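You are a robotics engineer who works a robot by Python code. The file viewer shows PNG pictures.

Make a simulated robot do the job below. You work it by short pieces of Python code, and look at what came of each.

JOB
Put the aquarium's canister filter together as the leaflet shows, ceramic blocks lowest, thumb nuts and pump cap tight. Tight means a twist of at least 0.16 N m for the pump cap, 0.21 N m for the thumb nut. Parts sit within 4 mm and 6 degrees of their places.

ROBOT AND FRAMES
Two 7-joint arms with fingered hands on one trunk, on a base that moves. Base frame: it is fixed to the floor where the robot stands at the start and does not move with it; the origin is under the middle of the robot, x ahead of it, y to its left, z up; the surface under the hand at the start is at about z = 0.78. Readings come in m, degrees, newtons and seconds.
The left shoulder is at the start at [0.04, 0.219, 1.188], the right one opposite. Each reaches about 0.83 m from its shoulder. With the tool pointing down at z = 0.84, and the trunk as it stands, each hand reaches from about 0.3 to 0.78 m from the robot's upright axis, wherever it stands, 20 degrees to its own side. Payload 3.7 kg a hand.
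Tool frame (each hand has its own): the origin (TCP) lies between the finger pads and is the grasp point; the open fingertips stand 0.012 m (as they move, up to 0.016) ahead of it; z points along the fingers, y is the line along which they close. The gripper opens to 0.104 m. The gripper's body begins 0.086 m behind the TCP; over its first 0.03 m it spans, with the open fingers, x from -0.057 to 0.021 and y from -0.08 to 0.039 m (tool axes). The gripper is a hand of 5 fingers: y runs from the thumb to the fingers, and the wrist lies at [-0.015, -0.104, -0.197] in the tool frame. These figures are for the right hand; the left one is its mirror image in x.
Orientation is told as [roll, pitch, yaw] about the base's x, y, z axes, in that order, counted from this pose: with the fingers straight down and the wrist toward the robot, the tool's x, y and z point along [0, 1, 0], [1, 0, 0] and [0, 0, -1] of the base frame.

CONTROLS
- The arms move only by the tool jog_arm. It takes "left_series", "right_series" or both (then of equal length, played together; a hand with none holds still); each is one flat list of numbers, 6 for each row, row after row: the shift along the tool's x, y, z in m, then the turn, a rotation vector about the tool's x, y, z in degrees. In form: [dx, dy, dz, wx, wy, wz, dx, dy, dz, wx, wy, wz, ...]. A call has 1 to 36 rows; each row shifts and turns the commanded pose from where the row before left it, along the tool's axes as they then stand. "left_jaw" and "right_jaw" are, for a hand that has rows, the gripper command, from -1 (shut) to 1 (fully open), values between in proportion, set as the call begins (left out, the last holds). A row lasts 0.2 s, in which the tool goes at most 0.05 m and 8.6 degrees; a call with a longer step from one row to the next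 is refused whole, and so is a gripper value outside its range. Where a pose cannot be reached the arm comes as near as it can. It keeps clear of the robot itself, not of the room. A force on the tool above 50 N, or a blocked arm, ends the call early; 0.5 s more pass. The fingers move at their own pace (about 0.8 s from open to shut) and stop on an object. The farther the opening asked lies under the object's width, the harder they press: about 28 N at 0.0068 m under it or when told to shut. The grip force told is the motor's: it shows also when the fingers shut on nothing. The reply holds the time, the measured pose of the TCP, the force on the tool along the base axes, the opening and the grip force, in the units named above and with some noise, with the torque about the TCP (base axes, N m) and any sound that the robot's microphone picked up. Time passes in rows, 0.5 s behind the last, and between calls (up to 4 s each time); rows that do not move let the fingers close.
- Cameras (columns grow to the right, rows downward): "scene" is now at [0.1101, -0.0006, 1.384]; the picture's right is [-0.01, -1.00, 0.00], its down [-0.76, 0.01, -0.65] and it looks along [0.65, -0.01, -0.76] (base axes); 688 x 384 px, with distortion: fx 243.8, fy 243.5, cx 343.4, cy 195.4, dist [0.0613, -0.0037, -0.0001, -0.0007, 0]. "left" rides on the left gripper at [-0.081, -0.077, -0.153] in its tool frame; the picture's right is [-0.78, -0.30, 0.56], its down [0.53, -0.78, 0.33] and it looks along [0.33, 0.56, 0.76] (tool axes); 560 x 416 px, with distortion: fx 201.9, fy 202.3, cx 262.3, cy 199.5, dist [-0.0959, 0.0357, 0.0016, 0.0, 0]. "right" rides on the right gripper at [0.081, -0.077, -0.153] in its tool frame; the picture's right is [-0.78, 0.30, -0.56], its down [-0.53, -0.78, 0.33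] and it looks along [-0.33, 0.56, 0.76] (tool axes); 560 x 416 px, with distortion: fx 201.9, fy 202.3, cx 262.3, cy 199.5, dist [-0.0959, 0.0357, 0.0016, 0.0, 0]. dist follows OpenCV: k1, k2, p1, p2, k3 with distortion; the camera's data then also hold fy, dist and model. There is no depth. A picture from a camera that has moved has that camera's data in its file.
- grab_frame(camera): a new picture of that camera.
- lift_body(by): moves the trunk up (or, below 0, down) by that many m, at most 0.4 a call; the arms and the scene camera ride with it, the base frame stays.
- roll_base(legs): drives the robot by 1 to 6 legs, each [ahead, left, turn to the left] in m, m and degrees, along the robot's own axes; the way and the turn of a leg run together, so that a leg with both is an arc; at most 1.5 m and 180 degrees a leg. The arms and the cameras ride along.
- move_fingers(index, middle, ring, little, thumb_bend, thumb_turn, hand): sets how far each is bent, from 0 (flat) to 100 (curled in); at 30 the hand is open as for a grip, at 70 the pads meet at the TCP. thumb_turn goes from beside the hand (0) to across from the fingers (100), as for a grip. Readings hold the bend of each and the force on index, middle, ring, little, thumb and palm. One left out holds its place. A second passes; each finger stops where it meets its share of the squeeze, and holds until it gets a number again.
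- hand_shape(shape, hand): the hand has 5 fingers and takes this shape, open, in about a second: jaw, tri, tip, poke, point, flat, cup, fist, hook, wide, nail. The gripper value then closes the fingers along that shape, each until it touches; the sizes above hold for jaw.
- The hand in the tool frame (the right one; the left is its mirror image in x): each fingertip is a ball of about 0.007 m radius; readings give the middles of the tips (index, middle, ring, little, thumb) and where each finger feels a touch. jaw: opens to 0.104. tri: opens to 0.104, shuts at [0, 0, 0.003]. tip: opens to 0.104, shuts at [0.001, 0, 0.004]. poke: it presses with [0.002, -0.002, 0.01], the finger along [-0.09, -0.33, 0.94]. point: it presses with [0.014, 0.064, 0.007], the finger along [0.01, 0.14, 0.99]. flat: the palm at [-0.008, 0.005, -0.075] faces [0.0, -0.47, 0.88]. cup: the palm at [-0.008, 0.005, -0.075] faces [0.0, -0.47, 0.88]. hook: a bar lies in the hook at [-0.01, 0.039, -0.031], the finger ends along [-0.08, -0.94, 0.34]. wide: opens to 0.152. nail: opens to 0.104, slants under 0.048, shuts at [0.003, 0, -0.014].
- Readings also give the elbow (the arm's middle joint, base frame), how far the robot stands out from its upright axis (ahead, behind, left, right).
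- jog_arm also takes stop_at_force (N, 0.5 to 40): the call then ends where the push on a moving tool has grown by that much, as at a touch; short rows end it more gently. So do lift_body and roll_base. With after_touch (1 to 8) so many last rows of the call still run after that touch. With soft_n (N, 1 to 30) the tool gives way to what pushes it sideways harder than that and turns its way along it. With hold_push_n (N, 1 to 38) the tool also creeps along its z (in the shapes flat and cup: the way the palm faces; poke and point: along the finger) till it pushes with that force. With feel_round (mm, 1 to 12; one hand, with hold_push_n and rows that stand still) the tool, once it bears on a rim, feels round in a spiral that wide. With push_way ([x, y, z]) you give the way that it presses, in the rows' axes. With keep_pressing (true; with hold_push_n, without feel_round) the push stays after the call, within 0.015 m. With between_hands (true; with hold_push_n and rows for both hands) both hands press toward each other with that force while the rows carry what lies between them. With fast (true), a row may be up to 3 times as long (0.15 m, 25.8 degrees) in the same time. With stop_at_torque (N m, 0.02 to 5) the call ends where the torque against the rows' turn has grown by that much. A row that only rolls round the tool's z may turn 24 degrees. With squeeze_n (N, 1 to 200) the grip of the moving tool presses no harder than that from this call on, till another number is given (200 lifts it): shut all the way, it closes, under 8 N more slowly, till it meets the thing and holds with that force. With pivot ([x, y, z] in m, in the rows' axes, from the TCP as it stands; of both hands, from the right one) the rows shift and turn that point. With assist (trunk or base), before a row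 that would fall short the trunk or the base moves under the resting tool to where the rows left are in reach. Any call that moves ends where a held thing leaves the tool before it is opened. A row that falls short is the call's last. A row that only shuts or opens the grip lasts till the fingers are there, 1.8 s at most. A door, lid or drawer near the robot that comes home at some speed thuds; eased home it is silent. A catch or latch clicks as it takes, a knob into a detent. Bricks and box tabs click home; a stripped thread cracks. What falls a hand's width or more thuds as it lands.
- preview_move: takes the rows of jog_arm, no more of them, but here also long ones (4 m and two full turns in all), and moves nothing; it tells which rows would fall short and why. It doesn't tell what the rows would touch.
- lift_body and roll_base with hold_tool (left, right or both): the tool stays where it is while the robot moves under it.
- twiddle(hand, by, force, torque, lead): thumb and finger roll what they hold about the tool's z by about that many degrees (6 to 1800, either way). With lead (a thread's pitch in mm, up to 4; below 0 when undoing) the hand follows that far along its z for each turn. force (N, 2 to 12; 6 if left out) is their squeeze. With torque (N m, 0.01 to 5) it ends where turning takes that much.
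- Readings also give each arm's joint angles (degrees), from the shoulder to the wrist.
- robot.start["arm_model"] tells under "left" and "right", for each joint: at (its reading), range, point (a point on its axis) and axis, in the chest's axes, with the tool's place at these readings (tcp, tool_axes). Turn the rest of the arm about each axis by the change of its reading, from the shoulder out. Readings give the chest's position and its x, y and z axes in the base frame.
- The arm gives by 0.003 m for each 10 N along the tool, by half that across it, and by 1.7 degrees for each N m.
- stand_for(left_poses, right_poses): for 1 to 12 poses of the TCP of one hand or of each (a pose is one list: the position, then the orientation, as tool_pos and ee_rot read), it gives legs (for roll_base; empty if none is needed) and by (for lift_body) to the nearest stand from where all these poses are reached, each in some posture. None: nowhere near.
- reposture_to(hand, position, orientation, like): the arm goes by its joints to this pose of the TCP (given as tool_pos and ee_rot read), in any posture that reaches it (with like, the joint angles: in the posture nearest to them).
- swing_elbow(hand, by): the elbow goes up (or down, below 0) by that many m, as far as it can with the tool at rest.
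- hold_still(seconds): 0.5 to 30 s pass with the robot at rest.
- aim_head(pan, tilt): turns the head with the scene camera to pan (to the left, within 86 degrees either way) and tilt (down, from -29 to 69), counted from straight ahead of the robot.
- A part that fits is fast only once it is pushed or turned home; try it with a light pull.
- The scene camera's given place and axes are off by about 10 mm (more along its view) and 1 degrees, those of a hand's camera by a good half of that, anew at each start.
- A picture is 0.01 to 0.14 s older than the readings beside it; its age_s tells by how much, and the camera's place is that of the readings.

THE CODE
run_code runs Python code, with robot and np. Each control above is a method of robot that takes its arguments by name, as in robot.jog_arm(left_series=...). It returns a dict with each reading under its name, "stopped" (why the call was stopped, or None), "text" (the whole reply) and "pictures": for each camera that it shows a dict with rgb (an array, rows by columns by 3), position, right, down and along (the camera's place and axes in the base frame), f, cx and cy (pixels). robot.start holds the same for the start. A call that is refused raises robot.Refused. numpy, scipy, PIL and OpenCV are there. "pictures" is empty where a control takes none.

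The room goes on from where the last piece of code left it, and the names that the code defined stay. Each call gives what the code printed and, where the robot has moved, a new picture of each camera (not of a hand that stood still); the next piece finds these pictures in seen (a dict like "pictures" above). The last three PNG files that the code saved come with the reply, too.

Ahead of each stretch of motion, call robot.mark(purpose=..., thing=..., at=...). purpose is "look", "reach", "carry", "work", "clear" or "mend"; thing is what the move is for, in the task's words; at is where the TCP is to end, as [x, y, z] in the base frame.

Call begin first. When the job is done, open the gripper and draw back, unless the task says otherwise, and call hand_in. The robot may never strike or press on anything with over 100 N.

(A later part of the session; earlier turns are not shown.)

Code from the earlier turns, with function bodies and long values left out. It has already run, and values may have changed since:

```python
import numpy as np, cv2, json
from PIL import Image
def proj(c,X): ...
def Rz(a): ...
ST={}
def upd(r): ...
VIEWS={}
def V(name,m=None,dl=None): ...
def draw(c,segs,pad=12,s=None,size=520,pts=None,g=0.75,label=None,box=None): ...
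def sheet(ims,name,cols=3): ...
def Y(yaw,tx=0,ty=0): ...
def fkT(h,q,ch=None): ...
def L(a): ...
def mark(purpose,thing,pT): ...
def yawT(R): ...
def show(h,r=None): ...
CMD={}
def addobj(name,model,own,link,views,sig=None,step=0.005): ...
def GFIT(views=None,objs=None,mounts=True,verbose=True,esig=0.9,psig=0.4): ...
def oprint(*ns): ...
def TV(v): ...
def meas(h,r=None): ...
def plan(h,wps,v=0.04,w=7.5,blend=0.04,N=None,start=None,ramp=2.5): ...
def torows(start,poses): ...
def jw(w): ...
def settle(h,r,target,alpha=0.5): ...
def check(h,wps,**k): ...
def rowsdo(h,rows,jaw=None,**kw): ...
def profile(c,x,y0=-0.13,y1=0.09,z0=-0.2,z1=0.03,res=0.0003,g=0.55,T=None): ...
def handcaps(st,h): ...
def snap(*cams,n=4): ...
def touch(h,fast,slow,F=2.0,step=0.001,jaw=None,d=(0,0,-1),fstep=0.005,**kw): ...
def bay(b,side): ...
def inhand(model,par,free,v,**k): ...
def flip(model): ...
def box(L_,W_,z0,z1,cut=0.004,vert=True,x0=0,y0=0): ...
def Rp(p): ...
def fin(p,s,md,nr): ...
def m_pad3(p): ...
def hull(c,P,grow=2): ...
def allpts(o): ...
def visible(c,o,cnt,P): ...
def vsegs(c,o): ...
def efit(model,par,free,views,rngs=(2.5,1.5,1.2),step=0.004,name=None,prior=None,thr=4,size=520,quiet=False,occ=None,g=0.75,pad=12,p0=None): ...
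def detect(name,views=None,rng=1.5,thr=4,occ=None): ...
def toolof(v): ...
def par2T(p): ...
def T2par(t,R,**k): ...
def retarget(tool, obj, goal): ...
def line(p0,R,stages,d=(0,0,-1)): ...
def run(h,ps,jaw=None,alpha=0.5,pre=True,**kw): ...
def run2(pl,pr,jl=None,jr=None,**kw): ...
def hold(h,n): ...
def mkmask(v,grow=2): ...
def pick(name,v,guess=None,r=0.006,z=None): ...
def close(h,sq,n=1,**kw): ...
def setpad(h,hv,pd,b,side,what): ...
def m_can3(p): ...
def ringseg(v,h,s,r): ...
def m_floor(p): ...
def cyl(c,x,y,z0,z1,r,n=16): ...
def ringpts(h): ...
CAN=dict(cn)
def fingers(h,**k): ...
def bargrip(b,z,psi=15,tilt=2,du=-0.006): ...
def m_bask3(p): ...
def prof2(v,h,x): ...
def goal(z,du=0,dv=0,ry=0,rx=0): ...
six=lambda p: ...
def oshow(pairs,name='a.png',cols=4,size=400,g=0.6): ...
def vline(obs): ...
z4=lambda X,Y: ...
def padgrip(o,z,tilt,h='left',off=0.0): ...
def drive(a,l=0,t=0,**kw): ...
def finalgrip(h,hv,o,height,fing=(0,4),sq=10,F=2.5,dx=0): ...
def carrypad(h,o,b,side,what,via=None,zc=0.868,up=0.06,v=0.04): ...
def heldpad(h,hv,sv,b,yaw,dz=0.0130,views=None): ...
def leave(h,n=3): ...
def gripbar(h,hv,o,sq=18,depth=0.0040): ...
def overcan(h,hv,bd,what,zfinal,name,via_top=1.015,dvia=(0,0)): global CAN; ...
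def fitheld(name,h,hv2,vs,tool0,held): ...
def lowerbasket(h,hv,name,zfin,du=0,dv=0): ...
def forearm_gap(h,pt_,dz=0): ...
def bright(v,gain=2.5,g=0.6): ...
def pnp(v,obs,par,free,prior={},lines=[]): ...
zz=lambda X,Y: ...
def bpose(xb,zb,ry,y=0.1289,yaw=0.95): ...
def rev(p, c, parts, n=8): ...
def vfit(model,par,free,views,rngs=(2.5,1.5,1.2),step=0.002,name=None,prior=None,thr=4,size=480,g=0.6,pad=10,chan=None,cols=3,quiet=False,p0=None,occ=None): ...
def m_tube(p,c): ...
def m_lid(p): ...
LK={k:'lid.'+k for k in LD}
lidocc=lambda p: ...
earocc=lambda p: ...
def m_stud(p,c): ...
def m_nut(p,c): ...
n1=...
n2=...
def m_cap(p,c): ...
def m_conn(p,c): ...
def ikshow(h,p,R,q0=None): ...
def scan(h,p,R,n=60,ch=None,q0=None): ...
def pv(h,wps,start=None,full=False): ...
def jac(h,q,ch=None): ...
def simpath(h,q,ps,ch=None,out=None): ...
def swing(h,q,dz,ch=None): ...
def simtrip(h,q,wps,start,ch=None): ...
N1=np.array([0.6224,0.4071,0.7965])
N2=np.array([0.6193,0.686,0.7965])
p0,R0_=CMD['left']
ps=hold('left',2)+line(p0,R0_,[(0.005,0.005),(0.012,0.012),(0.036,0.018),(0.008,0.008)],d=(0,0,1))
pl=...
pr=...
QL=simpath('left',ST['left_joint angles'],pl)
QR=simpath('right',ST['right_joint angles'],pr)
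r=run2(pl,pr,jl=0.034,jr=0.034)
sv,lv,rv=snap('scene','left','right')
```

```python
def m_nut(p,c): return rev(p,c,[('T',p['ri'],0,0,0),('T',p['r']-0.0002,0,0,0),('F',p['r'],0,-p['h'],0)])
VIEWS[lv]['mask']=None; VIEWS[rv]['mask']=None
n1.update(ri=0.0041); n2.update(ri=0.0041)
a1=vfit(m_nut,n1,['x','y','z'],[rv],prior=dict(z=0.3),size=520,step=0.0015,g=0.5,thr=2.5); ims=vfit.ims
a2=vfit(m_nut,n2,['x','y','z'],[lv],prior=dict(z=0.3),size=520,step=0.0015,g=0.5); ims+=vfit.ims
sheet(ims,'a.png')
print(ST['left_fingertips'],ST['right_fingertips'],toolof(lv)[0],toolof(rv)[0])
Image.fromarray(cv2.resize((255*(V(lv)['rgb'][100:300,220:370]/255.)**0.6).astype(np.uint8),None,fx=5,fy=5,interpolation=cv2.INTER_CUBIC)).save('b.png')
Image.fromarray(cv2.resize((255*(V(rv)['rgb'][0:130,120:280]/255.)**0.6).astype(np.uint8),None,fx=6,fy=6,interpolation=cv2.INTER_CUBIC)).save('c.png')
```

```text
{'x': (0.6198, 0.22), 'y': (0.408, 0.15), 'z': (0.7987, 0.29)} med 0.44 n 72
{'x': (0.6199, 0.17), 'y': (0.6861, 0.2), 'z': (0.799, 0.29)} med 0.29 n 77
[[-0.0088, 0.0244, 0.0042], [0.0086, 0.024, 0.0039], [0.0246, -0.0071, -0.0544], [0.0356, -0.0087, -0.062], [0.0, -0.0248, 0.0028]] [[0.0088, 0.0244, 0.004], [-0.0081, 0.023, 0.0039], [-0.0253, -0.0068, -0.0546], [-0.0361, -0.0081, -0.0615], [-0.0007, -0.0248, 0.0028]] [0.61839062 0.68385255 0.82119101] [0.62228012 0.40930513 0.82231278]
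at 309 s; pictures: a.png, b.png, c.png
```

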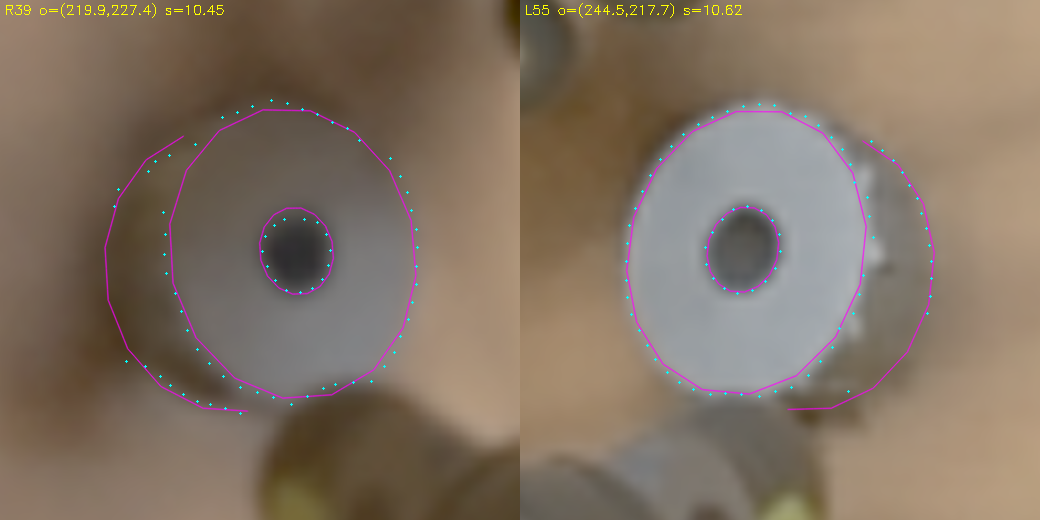

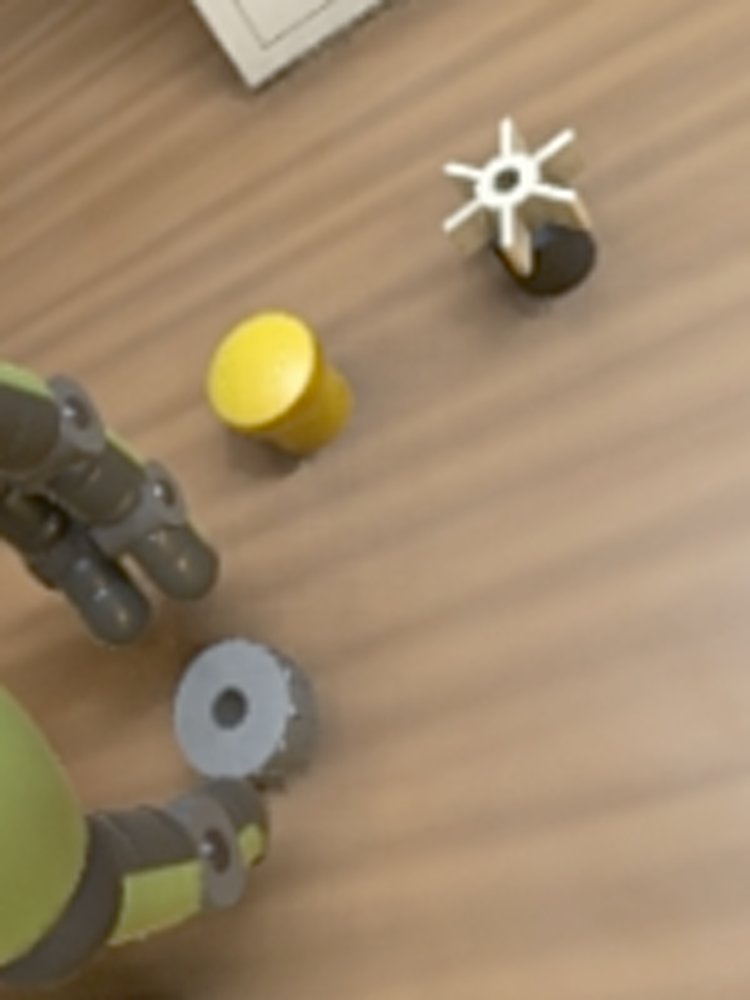

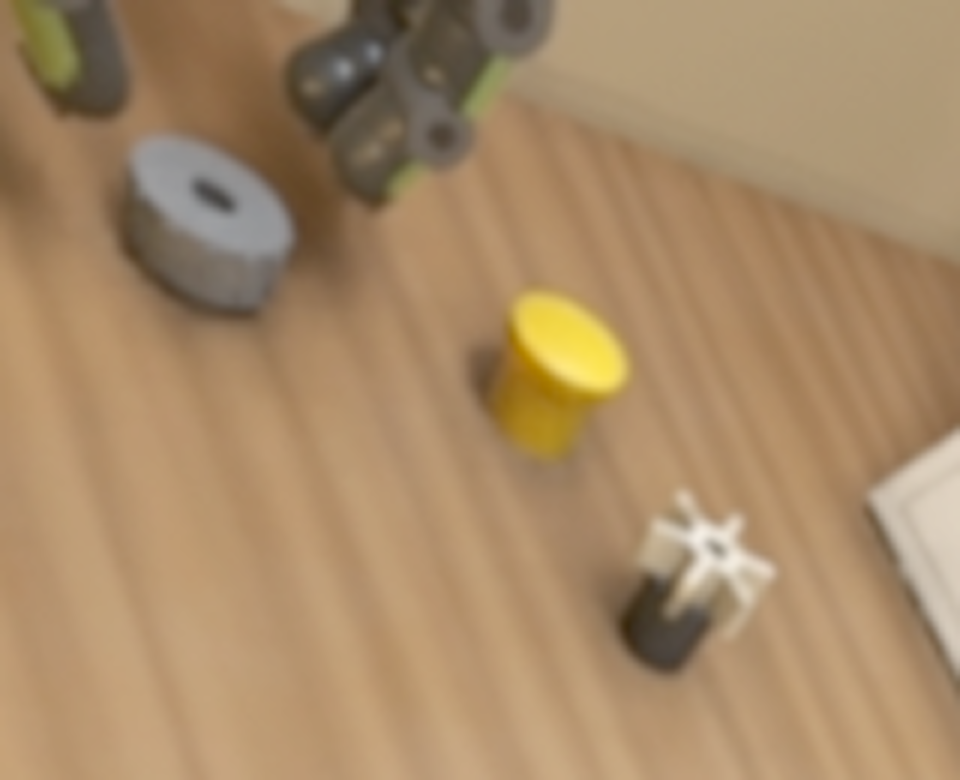

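```python
CMD['left']=toolof(lv); CMD['right']=toolof(rv)
def gpose(c,R,depth,yoff=0.0008): return np.array(c)+[0,0,-depth]-R@[0,yoff,0.0037]
RL,RR_=Y(10),Y(40)
gl=gpose([0.6197,0.6861,0.7988],RL,0.0060); gr=gpose([0.6208,0.4077,0.7987],RR_,0.0060)
pl=plan('left',[(gl+[0,0,0.017],RL,0.004),(gl,RL)],N=7,ramp=2); pr=plan('right',[(gr+[0,0,0.017],RR_,0.004),(gr,RR_)],N=7,ramp=2)
r=run2(pl,pr,stop_at_force=3)
def close2(sq,n=2):
    r=upd(robot.jog_arm(left_series=[0.]*6*n,right_series=[0.]*6*n,left_jaw=-1.0,right_jaw=-1.0,squeeze_n=sq)); show('left',r); show('right'); print(ST['left_fingertips'],ST['right_fingertips']); return r
if not r['stopped']: r=close2(14)
sv,lv,rv=snap('scene','left','right')
```

```text
left t 310.9 p [0.6186 0.6868 0.7959] rpy [-0.   0.1 10.1] F [ 0.1 -0.5  0.4] M [0.01 0.01 0.01] w 0.0339 g 0.1 ff [0.0, 0.1, 0.0, 0.1, 0.1, 0.0] bend [57.0, 57.0, 95.0, 96.0, 57.0, 100.0]
   q [-23.4, 28.7, 44.0, 107.0, 48.6, -69.4, -17.5] elbow [0.261 0.541 0.934] chest [0.3156 0.1584 1.1908] stopped: None
    left joints allow a turn about the tool's z of : [180.0, -150.0]
    right joints allow a turn about the tool's z of : [0.0, -90.0]
   err mm [-0.9  0.8 -0.1] deg [-0.1   0.13  0.11]
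right t 310.9 p [0.6217 0.4068 0.7974] rpy [-0.1  0.1 40.1] F [-0.2  0.6  0.9] M [-0.02  0.02 -0.01] w 0.0307 g 0.1 ff [0.0, 0.0, 0.0, 0.0, 0.0, 0.1] bend [56.0, 57.0, 95.0, 96.0, 58.0, 100.0]
   q [46.8, -14.3, -91.6, 84.9, 15.7, -75.4, 60.4] elbow [0.576 0.031 0.985] chest [0.3156 0.1584 1.1908] stopped: None
   err mm [ 1.8 -0.1  0.4] deg [-0.06 -0.    0.13]
left t 312.4 p [0.6187 0.6868 0.796 ] rpy [-0.   0.1 10.1] F [-0.7 -0.  -0.1] M [ 0.02 -0.03  0.03] w 0.0211 g 11.9 ff [4.9, 5.0, 0.0, 0.0, 9.2, 0.0] bend [62.0, 63.0, 99.0, 100.0, 62.0, 100.0]
   q [-23.4, 28.7, 44.0, 107.1, 48.6, -69.4, -17.5] elbow [0.261 0.541 0.934] chest [0.3156 0.1585 1.1908] stopped: None
    left_mean force : [0.0, 0.13, 0.02]
    left_touch : [[-0.0067, 0.0126, 0.0045], [0.0057, 0.0133, 0.0046], None, None, [-0.0007, -0.0129, 0.0027]]
    right_mean force : [-0.1, 0.04, 0.08]
    right_touch : [[0.0057, 0.013, 0.0042], [-0.0069, 0.0133, 0.0038], None, None, [-0.0012, -0.0126, 0.0027]]
    left joints allow a turn about the tool's z of : [180.0, -150.0]
    right joints allow a turn about the tool's z of : [0.0, -90.0]
right t 312.4 p [0.6221 0.4068 0.7974] rpy [-0.1  0.1 40.1] F [ 0.2  0.2 -0.2] M [0.   0.02 0.02] w 0.0191 g 11.4 ff [4.8, 5.5, 0.1, 0.0, 10.6, 0.0] bend [63.0, 62.0, 100.0, 100.0, 63.0, 100.0]
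   q [46.8, -14.3, -91.6, 84.9, 15.7, -75.3, 60.3] elbow [0.576 0.031 0.985] chest [0.3156 0.1585 1.1908] stopped: None
[[-0.0088, 0.0167, 0.0043], [0.0085, 0.0175, 0.0038], [0.0248, -0.0073, -0.0616], [0.0363, -0.0067, -0.068], [0.0005, -0.0182, 0.0034]] [[0.0083, 0.016, 0.0042], [-0.0087, 0.0166, 0.0041], [-0.0249, -0.0077, -0.0615], [-0.036, -0.0071, -0.0683], [0.0001, -0.0175, 0.0041]]
views ['S54', 'L56', 'R40']
at 312 s; pictures: scene, right, left
```

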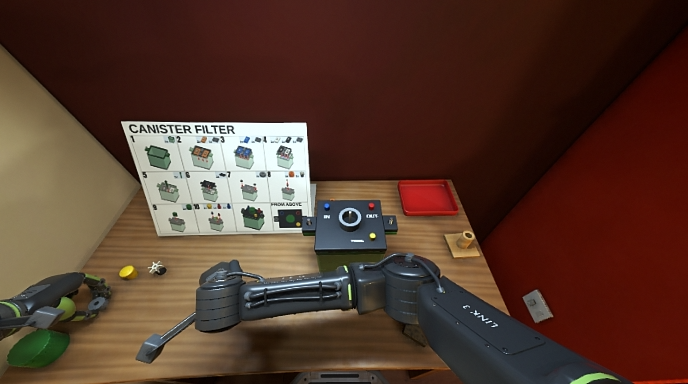

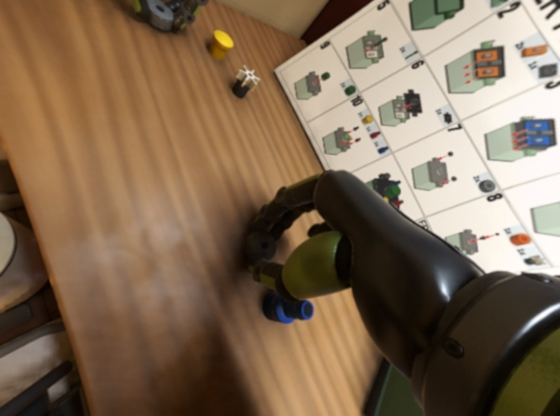

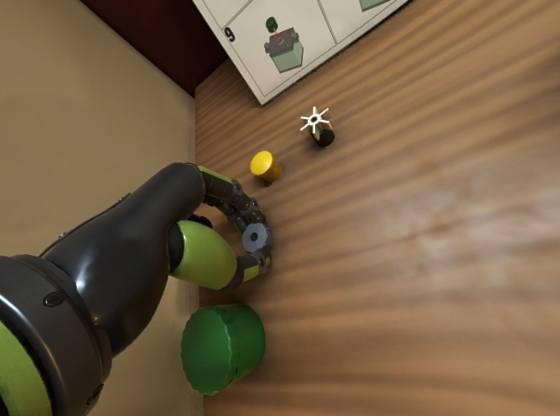

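```python
CMD['left']=toolof(lv); CMD['right']=toolof(rv)
CAN.update(x=0.7269,y=0.1289,yaw=0.8)
stud=lambda sy,z=0.9585:np.array([CAN['x'],CAN['y'],z])+Rz(CAN['yaw'])@[0,sy*0.088,0]
print(stud(1),stud(-1))
def gapsim(pl,pr,every=1):
    QL=simpath('left',ST['left_joint angles'],pl); QR=simpath('right',ST['right_joint angles'],pr)
    for i,(a,b,ql,qr) in enumerate(zip(pl,pr,QL,QR)):
        A=fkT('left',ql)[2]; B=fkT('right',qr)[2]
        ca=a[0]+a[1]@[-0.081,-0.077,-0.153]; cb=b[0]+b[1]@[0.081,-0.077,-0.153]
        sa=np.concatenate([np.linspace(A[3],A[5],8),np.linspace(A[5],a[0],8),[ca]]); sb=np.concatenate([np.linspace(B[3],B[5],8),np.linspace(B[5],b[0],8),[cb]])
        if i%every==0 or i==len(pl)-1: print(a[0].round(3),b[0].round(3),'gap',np.linalg.norm(sa[:,None]-sb[None],axis=-1).min().round(3),'elb',A[3].round(2),B[3].round(2),ql.round().astype(int),qr.round().astype(int))
hl=stud(1,0.9835); hr=stud(-1,0.9835)
pl=plan('left',[(np.r_[CMD['left'][0][:2],0.90],Y(10),0.06),(np.array([0.70,0.36,1.012]),Y(-10),0.08),(hl+[0,0,0.028],Y(-15),0.025),(hl,Y(-15))],N=27,ramp=3)
pr=plan('right',[(np.r_[CMD['right'][0][:2],0.93],Y(42),0.06),(np.array([0.635,0.27,1.015]),Y(62),0.08),(np.array([0.68,0.10,1.02]),Y(105),0.06),(hr+[0,0,0.032],Y(145),0.025),(hr,Y(145))],N=27,ramp=3,v=0.035,w=7.5)
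gapsim(pl,pr,2); print(np.abs(np.array(torows(CMD['right'],pr))).max(0))
```

```text
[0.72567133 0.21689142 0.9585    ] [0.72812867 0.04090858 0.9585    ]
[0.618 0.687 0.801] [0.623 0.407 0.801] gap 0.18 elb [0.26 0.54 0.94] [0.57 0.04 0.99] [-23  29  44 107  49 -70 -17] [ 47 -14 -91  85  16 -75  60]
[0.618 0.687 0.835] [0.623 0.407 0.84 ] gap 0.181 elb [0.26 0.56 0.94] [0.59 0.04 1.  ] [-23  32  46 111  50 -75 -14] [ 50 -15 -88  89  19 -80  59]
[0.62  0.678 0.884] [0.623 0.404 0.899] gap 0.178 elb [0.27 0.57 0.95] [0.6  0.04 1.02] [-23  35  49 117  52 -82  -8] [ 55 -16 -83  94  24 -87  57]
[0.629 0.64  0.916] [0.626 0.374 0.949] gap 0.186 elb [0.28 0.58 0.96] [0.62 0.02 1.04] [-21  38  47 124  53 -87  -2] [ 59 -12 -77 103  31 -92  52]
[0.641 0.594 0.932] [0.63  0.325 0.981] gap 0.209 elb [0.3  0.59 0.96] [ 0.63 -0.03  1.05] [-18  39  42 130  52 -90   4] [ 61  -3 -71 113  41 -93  44]
[0.653 0.547 0.948] [0.638 0.271 1.004] gap 0.224 elb [0.32 0.6  0.97] [ 0.64 -0.08  1.05] [-13  42  34 135  51 -94  12] [ 62   6 -64 120  51 -92  35]
[0.665 0.5   0.964] [0.648 0.224 1.015] gap 0.231 elb [0.35 0.61 0.97] [ 0.63 -0.13  1.06] [ -5  46  23 139  50 -97  20] [ 62  16 -58 122  64 -88  18]
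[0.676 0.453 0.98 ] [0.66  0.176 1.018] gap 0.242 elb [0.4  0.61 0.98] [ 0.62 -0.18  1.06] [   7   48    9  141   49 -101   28] [ 62  24 -53 120  78 -85  -2]
[0.688 0.406 0.995] [0.672 0.133 1.019] gap 0.252 elb [0.45 0.6  0.99] [ 0.61 -0.2   1.07] [  21   46   -5  141   49 -106   34] [ 61  29 -50 115  90 -88 -22]
[0.699 0.358 1.006] [0.686 0.1   1.019] gap 0.25 elb [0.51 0.57 0.99] [ 0.61 -0.21  1.07] [  33   39  -17  140   45 -111   38] [ 62  31 -48 108  99 -93 -40]
[0.709 0.309 1.011] [0.702 0.073 1.018] gap 0.236 elb [0.55 0.53 0.99] [ 0.61 -0.21  1.08] [  40   31  -27  138   40 -116   42] [  64   30  -48  100  104 -101  -56]
[0.718 0.259 1.012] [0.716 0.055 1.016] gap 0.203 elb [0.58 0.49 0.99] [ 0.62 -0.2   1.09] [  45   24  -36  133   35 -117   44] [  66   28  -50   92  107 -109  -70]
[0.726 0.217 1.   ] [0.728 0.041 1.003] gap 0.176 elb [0.59 0.46 0.99] [ 0.62 -0.19  1.09] [  47   18  -42  129   30 -115   45] [  66   27  -51   86  106 -114  -81]
[0.726 0.217 0.984] [0.728 0.041 0.984] gap 0.176 elb [0.58 0.47 0.98] [ 0.62 -0.19  1.08] [  44   19  -43  129   28 -112   45] [  64   27  -52   86  104 -113  -83]
[0.0183853  0.02305275 0.02950852 0.00376669 0.00104425 6.32325407]
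at 312 s; pictures: none, as the robot has not moved
```

```python
YL,YR=-15,138
pl=plan('left',[(np.r_[CMD['left'][0][:2],0.90],Y(10),0.06),(np.array([0.70,0.36,1.012]),Y(-12),0.08),(hl+[0,0,0.028],Y(YL),0.025),(hl,Y(YL))],N=27,ramp=3)
pr=plan('right',[(np.r_[CMD['right'][0][:2],0.93],Y(42),0.06),(np.array([0.635,0.27,1.015]),Y(62),0.08),(np.array([0.68,0.10,1.02]),Y(102),0.06),(hr+[0,0,0.032],Y(YR),0.025),(hr,Y(YR))],N=27,ramp=3,v=0.035,w=7.5)
mark('carry','thumb nuts',hl-[0,0,0.02])
r=run2(pl,pr)
sv,lv,rv=snap('scene','left','right')
```

```text
left t 318.7 p [0.7249 0.2168 0.9814] rpy [  0.2  -0.3 -14.9] F [ 0.8  0.7 -0.5] M [ 0.03 -0.06 -0.01] w 0.0204 g 14.2 ff [6.3, 5.9, 0.0, 0.1, 11.5, 0.0] bend [63.0, 63.0, 100.0, 100.0, 62.0, 100.0]
   q [62.5, 32.4, -63.3, 130.5, 41.9, -100.0, 64.6] elbow [0.608 0.528 1.07 ] chest [0.3183 0.1555 1.1893] stopped: None
    left_touch : [[-0.0077, 0.0139, 0.0039], [0.007, 0.0119, 0.0023], None, None, [-0.0019, -0.0126, 0.0033]]
    right_touch : [[0.0064, 0.012, 0.0042], [-0.0069, 0.0127, 0.0035], None, None, [-0.0006, -0.0116, 0.0024]]
    left joints allow a turn about the tool's z of : [230.0, -100.0]
    right joints allow a turn about the tool's z of : [220.0, -110.0]
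   err mm [-0.3 -0.1 -1.6] deg [ 0.12 -0.38  0.06]
right t 318.7 p [0.7251 0.0405 0.985 ] rpy [ -0.1  -0.1 137.6] F [-0.1  0.4  0.5] M [-0.01 -0.03 -0.01] w 0.0182 g 14.7 ff [6.1, 7.4, 0.0, 0.0, 12.9, 0.0] bend [63.0, 62.0, 100.0, 100.0, 63.0, 100.0]
   q [76.2, 36.0, -70.9, 91.2, 115.9, -95.8, -79.8] elbow [ 0.618 -0.234  1.131] chest [0.3183 0.1555 1.1893] stopped: None
   err mm [-3.2 -0.6  1.1] deg [ 0.11 -0.02 -0.44]
views ['S55', 'L57', 'R41']
at 319 s; pictures: scene, right, left
```

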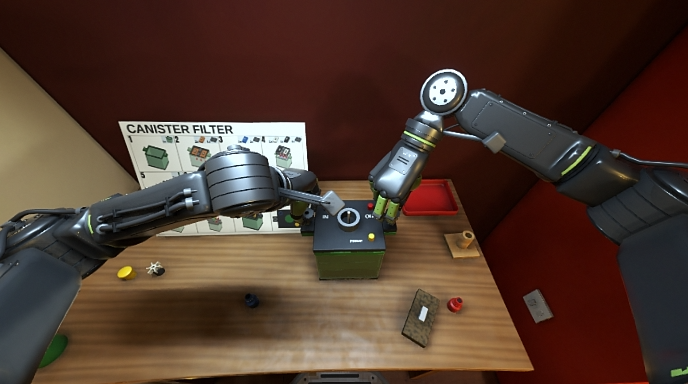

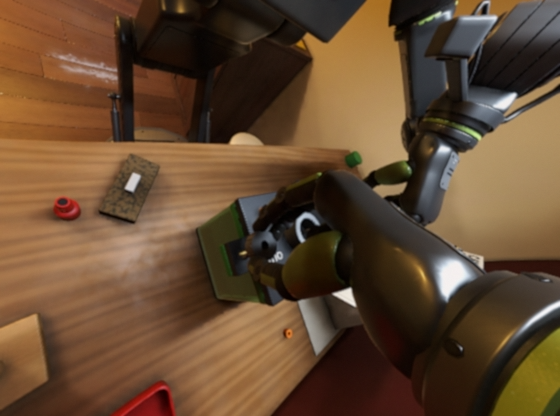

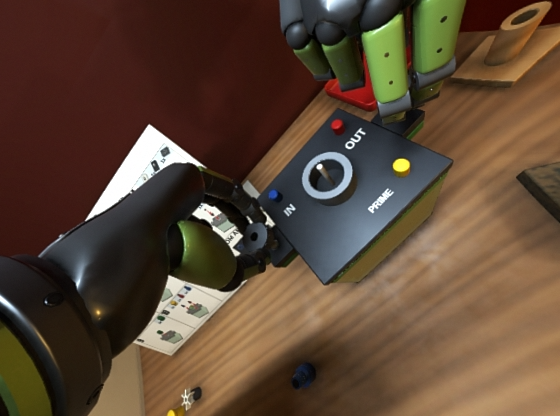

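```python
def rhand(h):
    tp,tR=meas(h); return np.array([[x,y,z] for x in(-0.06,0.03) for y in(-0.06,0.055) for z in(0.012,-0.13)])*([1,1,1] if h=='right' else [-1,1,1])@tR.T+tp
nutocc=lambda h:np.array([[0.016*np.cos(a),0.016*np.sin(a),z] for a in np.arange(0,6.28,0.5) for z in(-0.003,0.016)])@meas(h)[1].T+meas(h)[0]
for rg in(2,1.5,1.2):
    detect('onL',[lv],rng=rg,occ=[nutocc('left')]); detect('onL',[rv],rng=rg,occ=[nutocc('right')]); GFIT(verbose=False)
oprint('onL'); print([VIEWS[v]['dl'].round(2) for v in (lv,rv)]); oshow([('onL',v) for v in(lv,rv)],cols=2,size=700,g=0.5,name='b.png')
res={}; ims=[]
for h,v in(('left',lv),('right',rv)):
    tp,tR=toolof(v); c=V(v); c['mask']=None; top=tp+tR@[0,0.0005,-0.0023]
    a=vfit(m_nut,dict(n1,x=top[0],y=top[1],z=top[2]),['x','y','z'],[(v,c)],prior=dict(z=0.4),size=520,step=0.0015,g=0.45,thr=2.0,rngs=(2,1.5))
    sy=1 if h=='left' else -1; st=stud(sy)
    ims.append(draw(c,m_nut(a,c)[0]+cyl(c,st[0],st[1],0.9437,0.9585,0.004),size=700,g=0.45,label=v))
    res[h]=a; print(h,'in tool',(tR.T@(np.array([a['x'],a['y'],a['z']])-tp)).round(4),'tcp',tp.round(4),'stud',st.round(4))
sheet(ims,'a.png')
```

```text
onL {'x': (0.7269, 0.5), 'y': (0.1295, 0.5), 'z': (0.9442, 1.0), 'yaw': (0.89, 0.2)}
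[array([ 0.79, -0.1 , -0.06, -0.  , -0.03,  0.  ]), array([-0.01, -0.27, -0.07, -0.01, -0.  ,  0.  ])]
{'x': (0.7261, 0.27), 'y': (0.2146, 0.2), 'z': (0.9844, 0.38)} med 0.51 n 84
left in tool [-0.0013  0.0009 -0.0024] tcp [0.7256 0.216  0.982 ] stud [0.7257 0.2169 0.9585]
{'x': (0.7241, 0.12), 'y': (0.0404, 0.29), 'z': (0.9865, 0.37)} med 0.35 n 81
right in tool [ 0.0001  0.0006 -0.0022] tcp [0.7246 0.0401 0.9843] stud [0.7281 0.0409 0.9585]
at 319 s; pictures: b.png, a.png
```

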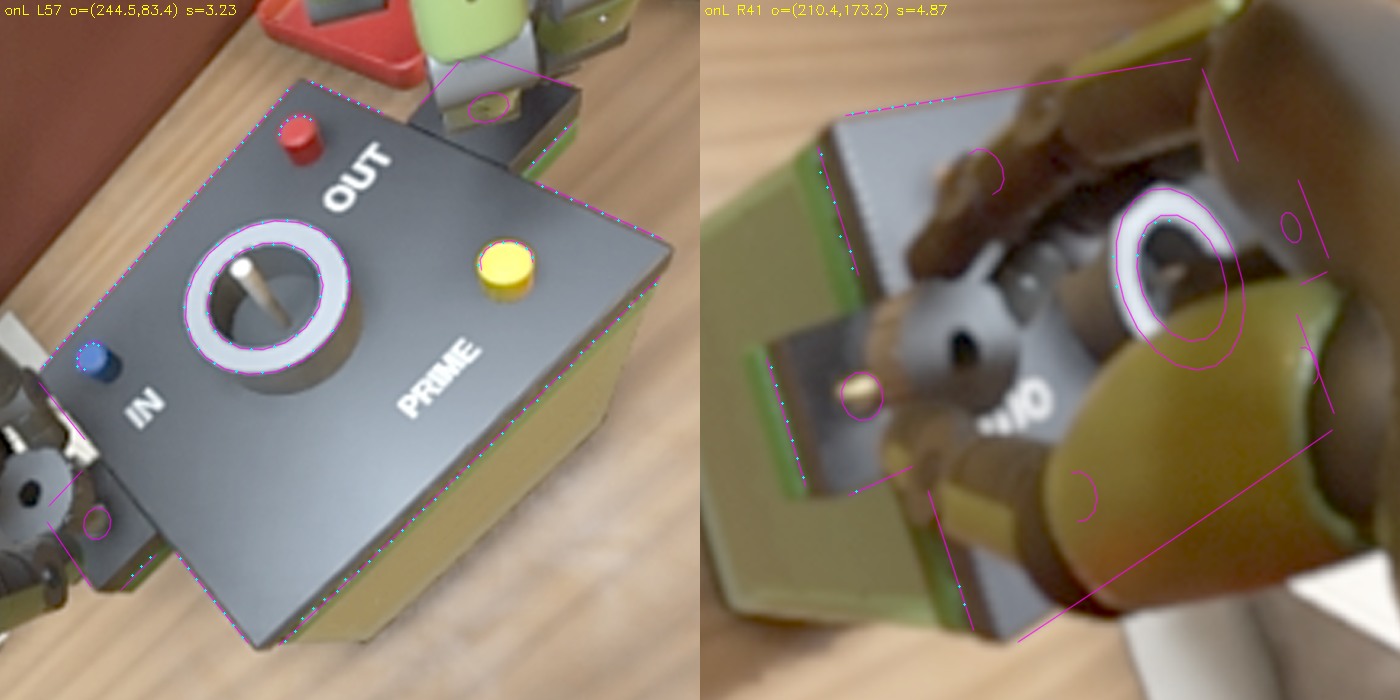

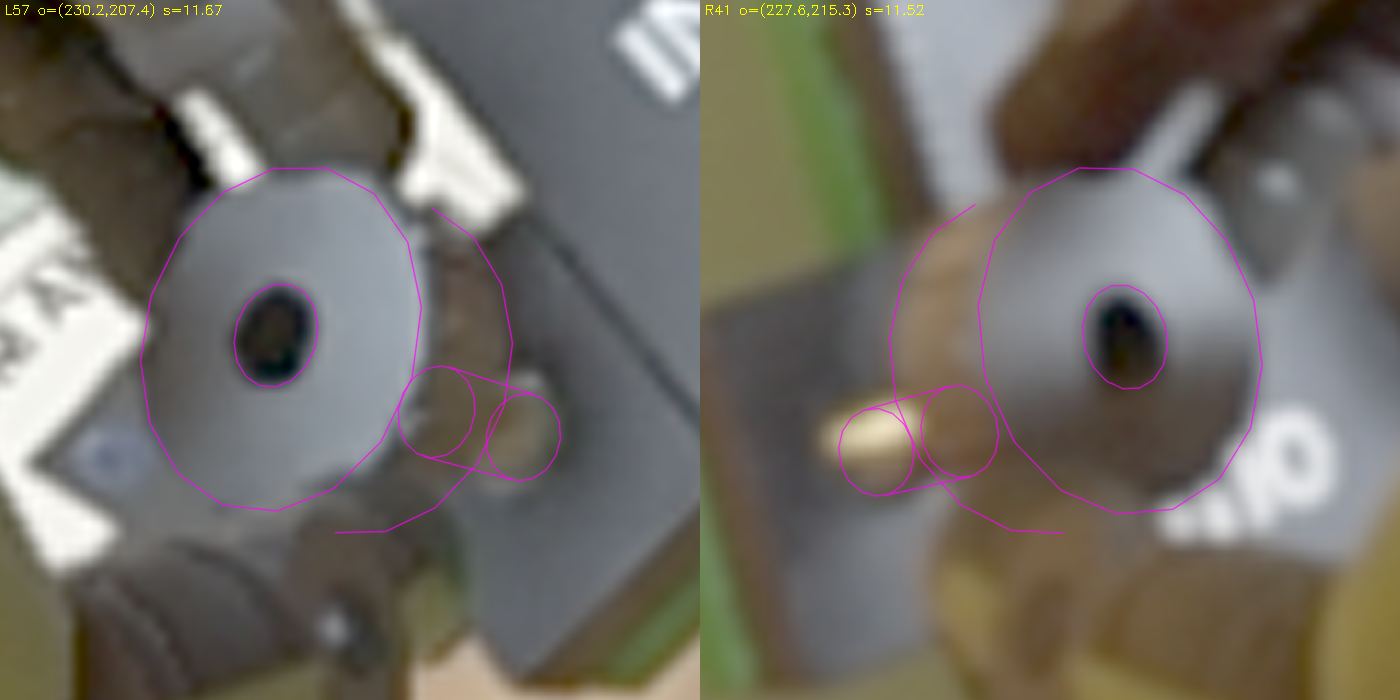

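```python
CMD['left']=toolof(lv); CMD['right']=toolof(rv)
zl0=CMD['left'][0][2]-res['left']['z']; zr0=CMD['right'][0][2]-res['right']['z']
pL=CMD['left'][0]+[-0.0003,0.0021,0]; pR=CMD['right'][0]+[0.0036,0.0007,0]
pL[2]=0.9795+zl0; pR[2]=0.9795+zr0
pl=plan('left',[(pL,Y(YL))],N=3,ramp=0); pr=plan('right',[(pR,Y(YR))],N=3,ramp=0)
pl+=line(pL,Y(YL),[(0.021,0.0014)]); pr+=line(pR,Y(YR),[(0.021,0.0014)])
r=run2(pl,pr,stop_at_force=2.5)
print('nut tops',CMD['left'][0][2]-zl0,CMD['right'][0][2]-zr0); print([l for l in r['text'].split('\n') if 'sound' in l or 'click' in l])
sv,lv,rv=snap('scene','left','right')
```

```text
left t 322.0 p [0.7256 0.2174 0.9633] rpy [  0.2   0.1 -14.9] F [-1.7  0.5  0.9] M [-0.03 -0.02 -0.02] w 0.0204 g 14.3 ff [6.5, 5.4, 0.1, 0.0, 12.4, 0.0] bend [63.0, 63.0, 100.0, 100.0, 62.0, 100.0]
   q [60.2, 33.3, -64.5, 130.1, 39.7, -97.8, 64.2] elbow [0.601 0.533 1.061] chest [0.3182 0.1554 1.1893] stopped: stopped in row 14 (right hand): the force on the tool changed by as much as was asked; the commanded pose now lies on the row's line, as far along as the tool got
    left_touch : [[-0.0077, 0.0117, 0.0042], [0.0059, 0.0115, 0.0039], None, None, [-0.002, -0.0132, 0.0035]]
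    right_touch : [[0.006, 0.0108, 0.0037], [-0.0073, 0.0132, 0.004], None, None, [-0.001, -0.0116, 0.0027]]
    left joints allow a turn about the tool's z of : [230.0, -100.0]
    right joints allow a turn about the tool's z of : [220.0, -110.0]
    stopped in row 14 (right hand) : the force on the tool changed by as much as was asked; the commanded pose now lies on the row's line, as far along as the tool got
   err mm [ 0.5 -0.2  8. ] deg [0.19 0.04 0.11]
right t 322.0 p [0.7289 0.0398 0.9644] rpy [ -0.1   0.  137.9] F [-0.6 -1.  -1.9] M [-0.    0.01  0.  ] w 0.0181 g 13.8 ff [6.3, 7.3, 0.0, 0.1, 13.0, 0.0] bend [63.0, 63.0, 100.0, 100.0, 63.0, 100.0]
   q [74.3, 35.3, -71.5, 89.7, 114.1, -95.1, -82.2] elbow [ 0.617 -0.233  1.121] chest [0.3182 0.1554 1.1893] stopped: stopped in row 14 (right hand): the force on the tool changed by as much as was asked; the commanded pose now lies on the row's line, as far along as the tool got
   err mm [ 0.5 -0.4  8.3] deg [ 0.07 -0.03 -0.02]
nut tops 0.9665097320357018 0.9667525196067491
[]
views ['S56', 'L58', 'R42']
at 322 s; pictures: scene, right, left
```

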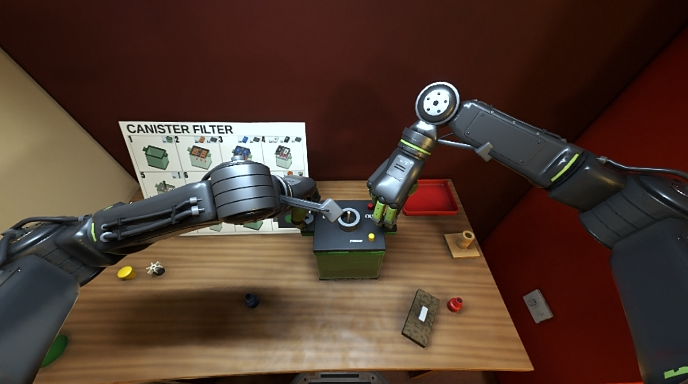

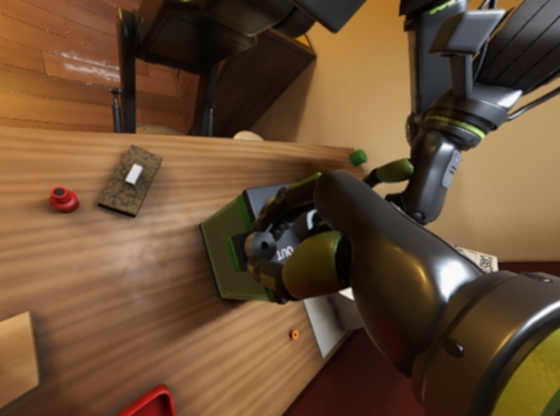

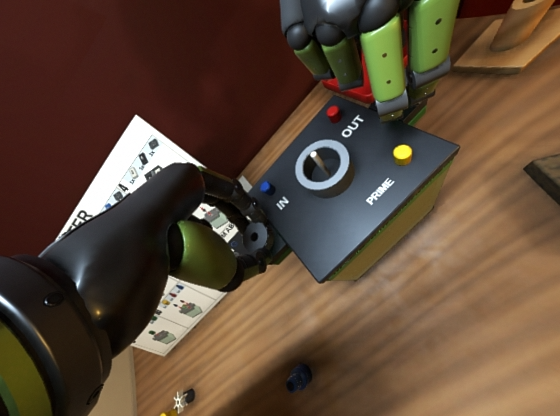

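```python
def snd(r): 
    s=[l for l in r['text'].split('\n') if any(k in l.lower() for k in('sound','click','crack','thud','heard','microphone'))]
    if s: print('   SOUND',s)
def turn(h,deg,step=8,T=0.15,push=4,piv=(0,0.0006),pre=1,**kw):
    n=int(np.ceil(abs(deg)/step)); rows=[np.zeros(6)]*pre+[np.r_[0,0,0,0,0,deg/n]]*n; assert len(rows)<=36
    p0,R0_=meas(h); a={h+'_series':L(rows)}
    if piv is not None: a['pivot']=[float(piv[0]),float(piv[1]),0.0]
    t=robot.preview_move(**a)['text']
    if not t.startswith('every row is in reach'): print('NOT MOVED:',t); raise RuntimeError('preview')
    if push: a['hold_push_n']=push
    if T: a['stop_at_torque']=T
    r=upd(robot.jog_arm(**a,**kw)); show(h,r); CMD[h]=meas(h); snd(r)
    print('   turned',round((yawT(R0_)[2]-yawT(CMD[h][1])[2])%360,1),'dz mm',round((CMD[h][0][2]-p0[2])*1000,1)); return r
mark('work','left thumb nut',stud(1,0.9585))
try: r=turn('left',152,piv=(-0.001,0.0006),pre=2)
except robot.Refused as e: print('refused',e)
show('right')
```

```text
left t 326.6 p [0.7266 0.2164 0.9625] rpy [  -0.    -0.2 -166.8] F [ 2.2 -0.1  3.7] M [-0.02 -0.05  0.01] w 0.0203 g 14.3 ff [7.3, 5.0, 0.1, 0.0, 13.1, 0.0] bend [63.0, 64.0, 100.0, 100.0, 62.0, 100.0]
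   q [71.5, 17.5, -66.1, 79.2, 106.4, -113.7, -98.8] elbow [0.652 0.451 1.098] chest [0.3204 0.1539 1.1888] stopped: None
    left_touch : [[-0.0073, 0.0108, 0.004], [0.0045, 0.0123, 0.0033], None, None, [-0.0016, -0.0135, 0.0032]]
    right_touch : [[0.0062, 0.0118, 0.0042], [-0.0086, 0.0117, 0.0037], None, None, [-0.0011, -0.0134, 0.0026]]
    left joints allow a turn about the tool's z of : [80.0, -250.0]
   turned 151.9 dz mm -1.7
right t 326.6 p [0.7284 0.0397 0.9643] rpy [ -0.2  -0.1 137.9] F [ 1.6 -1.4  0.6] M [-0.    0.01  0.  ] w 0.0179 g 14.0 ff [6.7, 6.9, 0.0, 0.0, 14.2, 0.0] bend [64.0, 62.0, 100.0, 100.0, 63.0, 100.0]
   q [74.2, 35.4, -71.5, 90.2, 114.1, -94.9, -81.9] elbow [ 0.616 -0.229  1.123] chest [0.3204 0.1539 1.1888] stopped: None
at 327 s; pictures: scene, left
```

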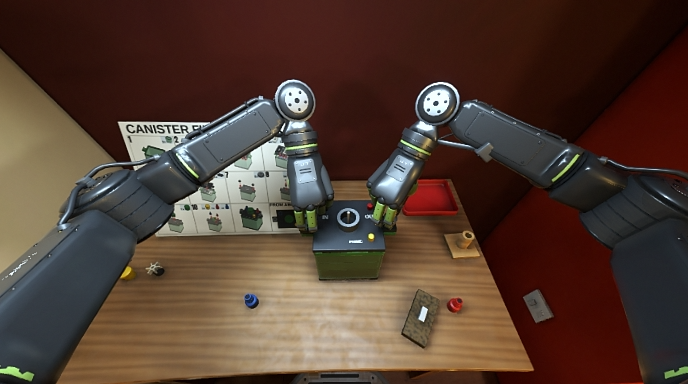

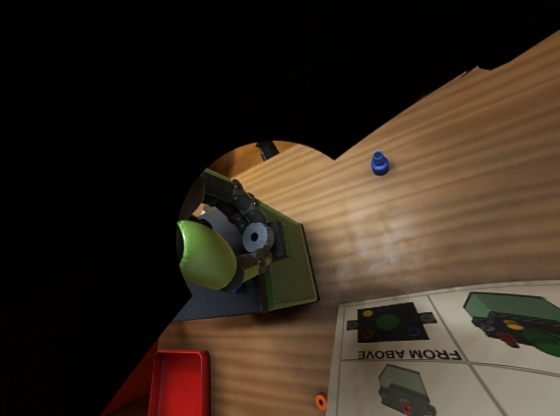

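```python
mark('work','right thumb nut',stud(-1,0.9585))
r=turn('right',138,step=12,piv=None,pre=2)
show('left')
def zavg(n=6):
    out=[]
    for i in range(n):
        g=robot.grab_frame(camera='scene'); out.append(list(g.keys())) if i==0 else None
    return out
print(zavg(1))
sv,lv,rv=snap('scene','left','right')
```

```text
right t 329.9 p [0.7282 0.0408 0.9638] rpy [ 0.1 -0.5  0.3] F [-0.6  0.9  3.4] M [0.02 0.01 0.02] w 0.0179 g 14.1 ff [7.7, 7.2, 0.0, 0.0, 13.9, 0.0] bend [64.0, 62.0, 100.0, 100.0, 63.0, 100.0]
   q [66.6, 41.0, -71.4, 133.2, 40.8, -99.4, 79.7] elbow [ 0.589 -0.259  1.094] chest [0.3199 0.1544 1.1889] stopped: None
    left_touch : [[-0.0083, 0.0122, 0.0043], [0.0057, 0.0106, 0.0033], None, None, [-0.0013, -0.0135, 0.0027]]
    right_touch : [[0.0057, 0.0123, 0.0042], [-0.0072, 0.0131, 0.0042], None, None, [-0.0012, -0.0135, 0.0033]]
    right joints allow a turn about the tool's z of : [80.0, -250.0]
   turned 137.7 dz mm -0.3
left t 329.9 p [0.7264 0.2165 0.9625] rpy [   0.    -0.2 -166.9] F [ 3.5 -0.3  3.1] M [ 0.   -0.04  0.02] w 0.0204 g 13.6 ff [7.0, 5.1, 0.1, 0.1, 13.2, 0.0] bend [63.0, 64.0, 100.0, 100.0, 62.0, 100.0]
   q [71.6, 17.3, -66.1, 78.9, 106.3, -113.7, -99.0] elbow [0.652 0.447 1.1  ] chest [0.3199 0.1544 1.1889] stopped: None
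[['stopped', 'text', 'taken', 'pictures']]
views ['S57', 'L59', 'R43']
at 330 s; pictures: scene, right
```

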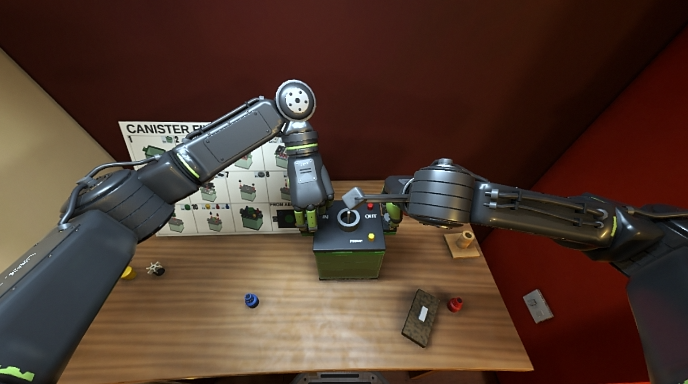

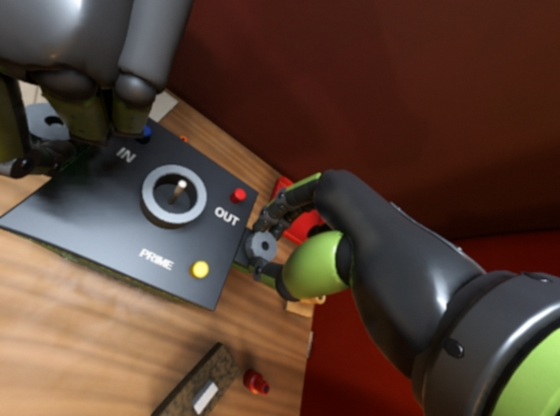

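```python
for rg in(2,1.5,1.2):
    detect('onL',[rv],rng=rg,occ=[nutocc('right'),rhand('left')]); GFIT(verbose=False)
oprint('onL'); print(VIEWS[rv]['dl'].round(2))
ims=[]
for h,v,sy in(('right',rv,-1),('left',rv,1),('left',lv,1),('left','L58',1),('right','R42',-1)):
    c=V(v); c['mask']=None; st=stud(sy)
    mm=(lambda p,c:rev(p,c,[('T',p['ri'],0,0,0)])) if (h,v)==('left',rv) else m_nut
    a=vfit(mm,dict(n1,x=st[0],y=st[1],z=0.9655),['x','y','z'],[(v,c)],prior=dict(x=0.3,y=0.3),size=520,step=0.0015,g=0.45,thr=2.0,rngs=(2.5,1.5))
    ims.append(draw(c,m_nut(a,c)[0],size=480,g=0.45,label=v,pad=20))
c=V(sv); ims.append(draw(c,m_nut(dict(a,x=stud(1)[0],y=stud(1)[1],z=0.965),c)[0][:1],size=480,g=0.5,box=tuple(proj(c,stud(1)[None])[0])+(22,)))
sheet(ims,'a.png')
```

```text
onL {'x': (0.7268, 0.4), 'y': (0.1293, 0.4), 'z': (0.9442, 1.0), 'yaw': (0.92, 0.2)}
[-0.37 -0.38 -0.14 -0.01  0.01 -0.01]
{'x': (0.728, 0.2), 'y': (0.0409, 0.22), 'z': (0.9662, 0.42)} med 0.36 n 80
{'x': (0.7257, 0.21), 'y': (0.2169, 0.25), 'z': (0.9641, 0.46)} med 0.2 n 14
{'x': (0.7256, 0.17), 'y': (0.2172, 0.25), 'z': (0.9644, 0.4)} med 0.24 n 85
{'x': (0.7258, 0.24), 'y': (0.2167, 0.18), 'z': (0.9681, 0.4)} med 0.33 n 84
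{'x': (0.7281, 0.11), 'y': (0.0409, 0.27), 'z': (0.9669, 0.42)} med 0.3 n 83
at 330 s; pictures: a.png
```

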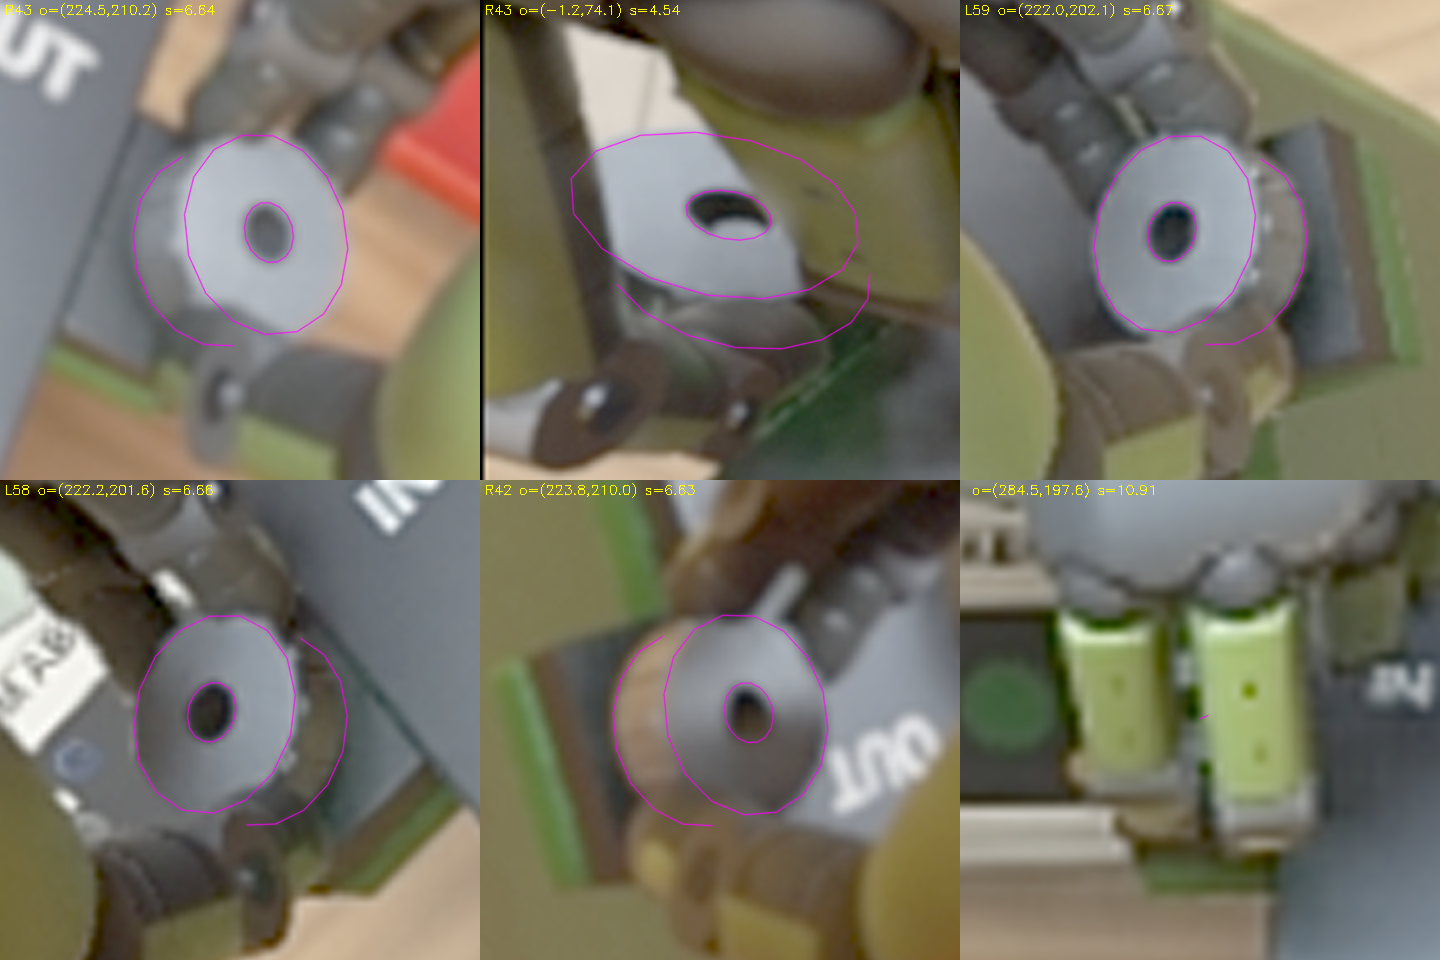

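```python
def rollrows(deg,step):
    n=int(np.ceil(abs(deg)/step))+1; w=np.ones(n); w[0]=w[-1]=0.5; w=w/w.sum()*deg
    return [np.r_[0,0,0,0,0,a] for a in w]
def padrows(a,b):
    n=max(len(a),len(b)); return a+[np.zeros(6)]*(n-len(a)),b+[np.zeros(6)]*(n-len(b))
def jog2(rl,rr,**kw):
    rl,rr=padrows(rl,rr); a=dict(left_series=L(rl),right_series=L(rr))
    t=robot.preview_move(**a)['text']
    if not t.startswith('every row is in reach'): print('NOT MOVED:',t); raise RuntimeError('preview')
    r=upd(robot.jog_arm(**a,**kw)); snd(r)
    for h in('left','right'): CMD[h]=meas(h)
    return r
def brief(r):
    for h in('left','right'):
        p,R=meas(h); print('  ',h,p.round(4),yawT(R),'q',np.round(ST[h+'_joint angles']).astype(int),{k[len(h)+1:]:v for k,v in r.items() if k.startswith(h) and any(s in k for s in('torque','mean','opening','grip'))})
    print('  stopped',r['stopped'])
print([k for k in r if k.startswith('left')])
mark('work','thumb nuts',stud(1,0.9585))
up1=[np.r_[0,0,-0.001,0,0,0]]
r=jog2([np.zeros(6)]+up1+rollrows(-168,17),[np.zeros(6)]+up1+rollrows(-168,17),left_jaw=jw(0.036),right_jaw=jw(0.036)); brief(r)
```

```text
['left_tool_pos', 'left_ee_rot', 'left_force', 'left_wrist_torque', 'left_gripper_width', 'left_grasp_force', 'left_shape', 'left_bend', 'left_finger forces', 'left_fingertips', 'left_touch', 'left_joint angles', 'left_elbow']
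   left [0.7269 0.2175 0.962 ] [0.1 0.1 1.3] q [  68   30  -74  129   39 -106   86] {'wrist_torque': [0.02, 0.01, -0.03], 'gripper_width': 0.0364}
   right [0.7291 0.0411 0.9628] [ -0.2  -0.  168.4] q [  82   27  -83   82  117 -106 -108] {'wrist_torque': [0.0, -0.03, -0.02], 'gripper_width': 0.0345}
  stopped None
at 334 s; pictures: scene, right, left
```

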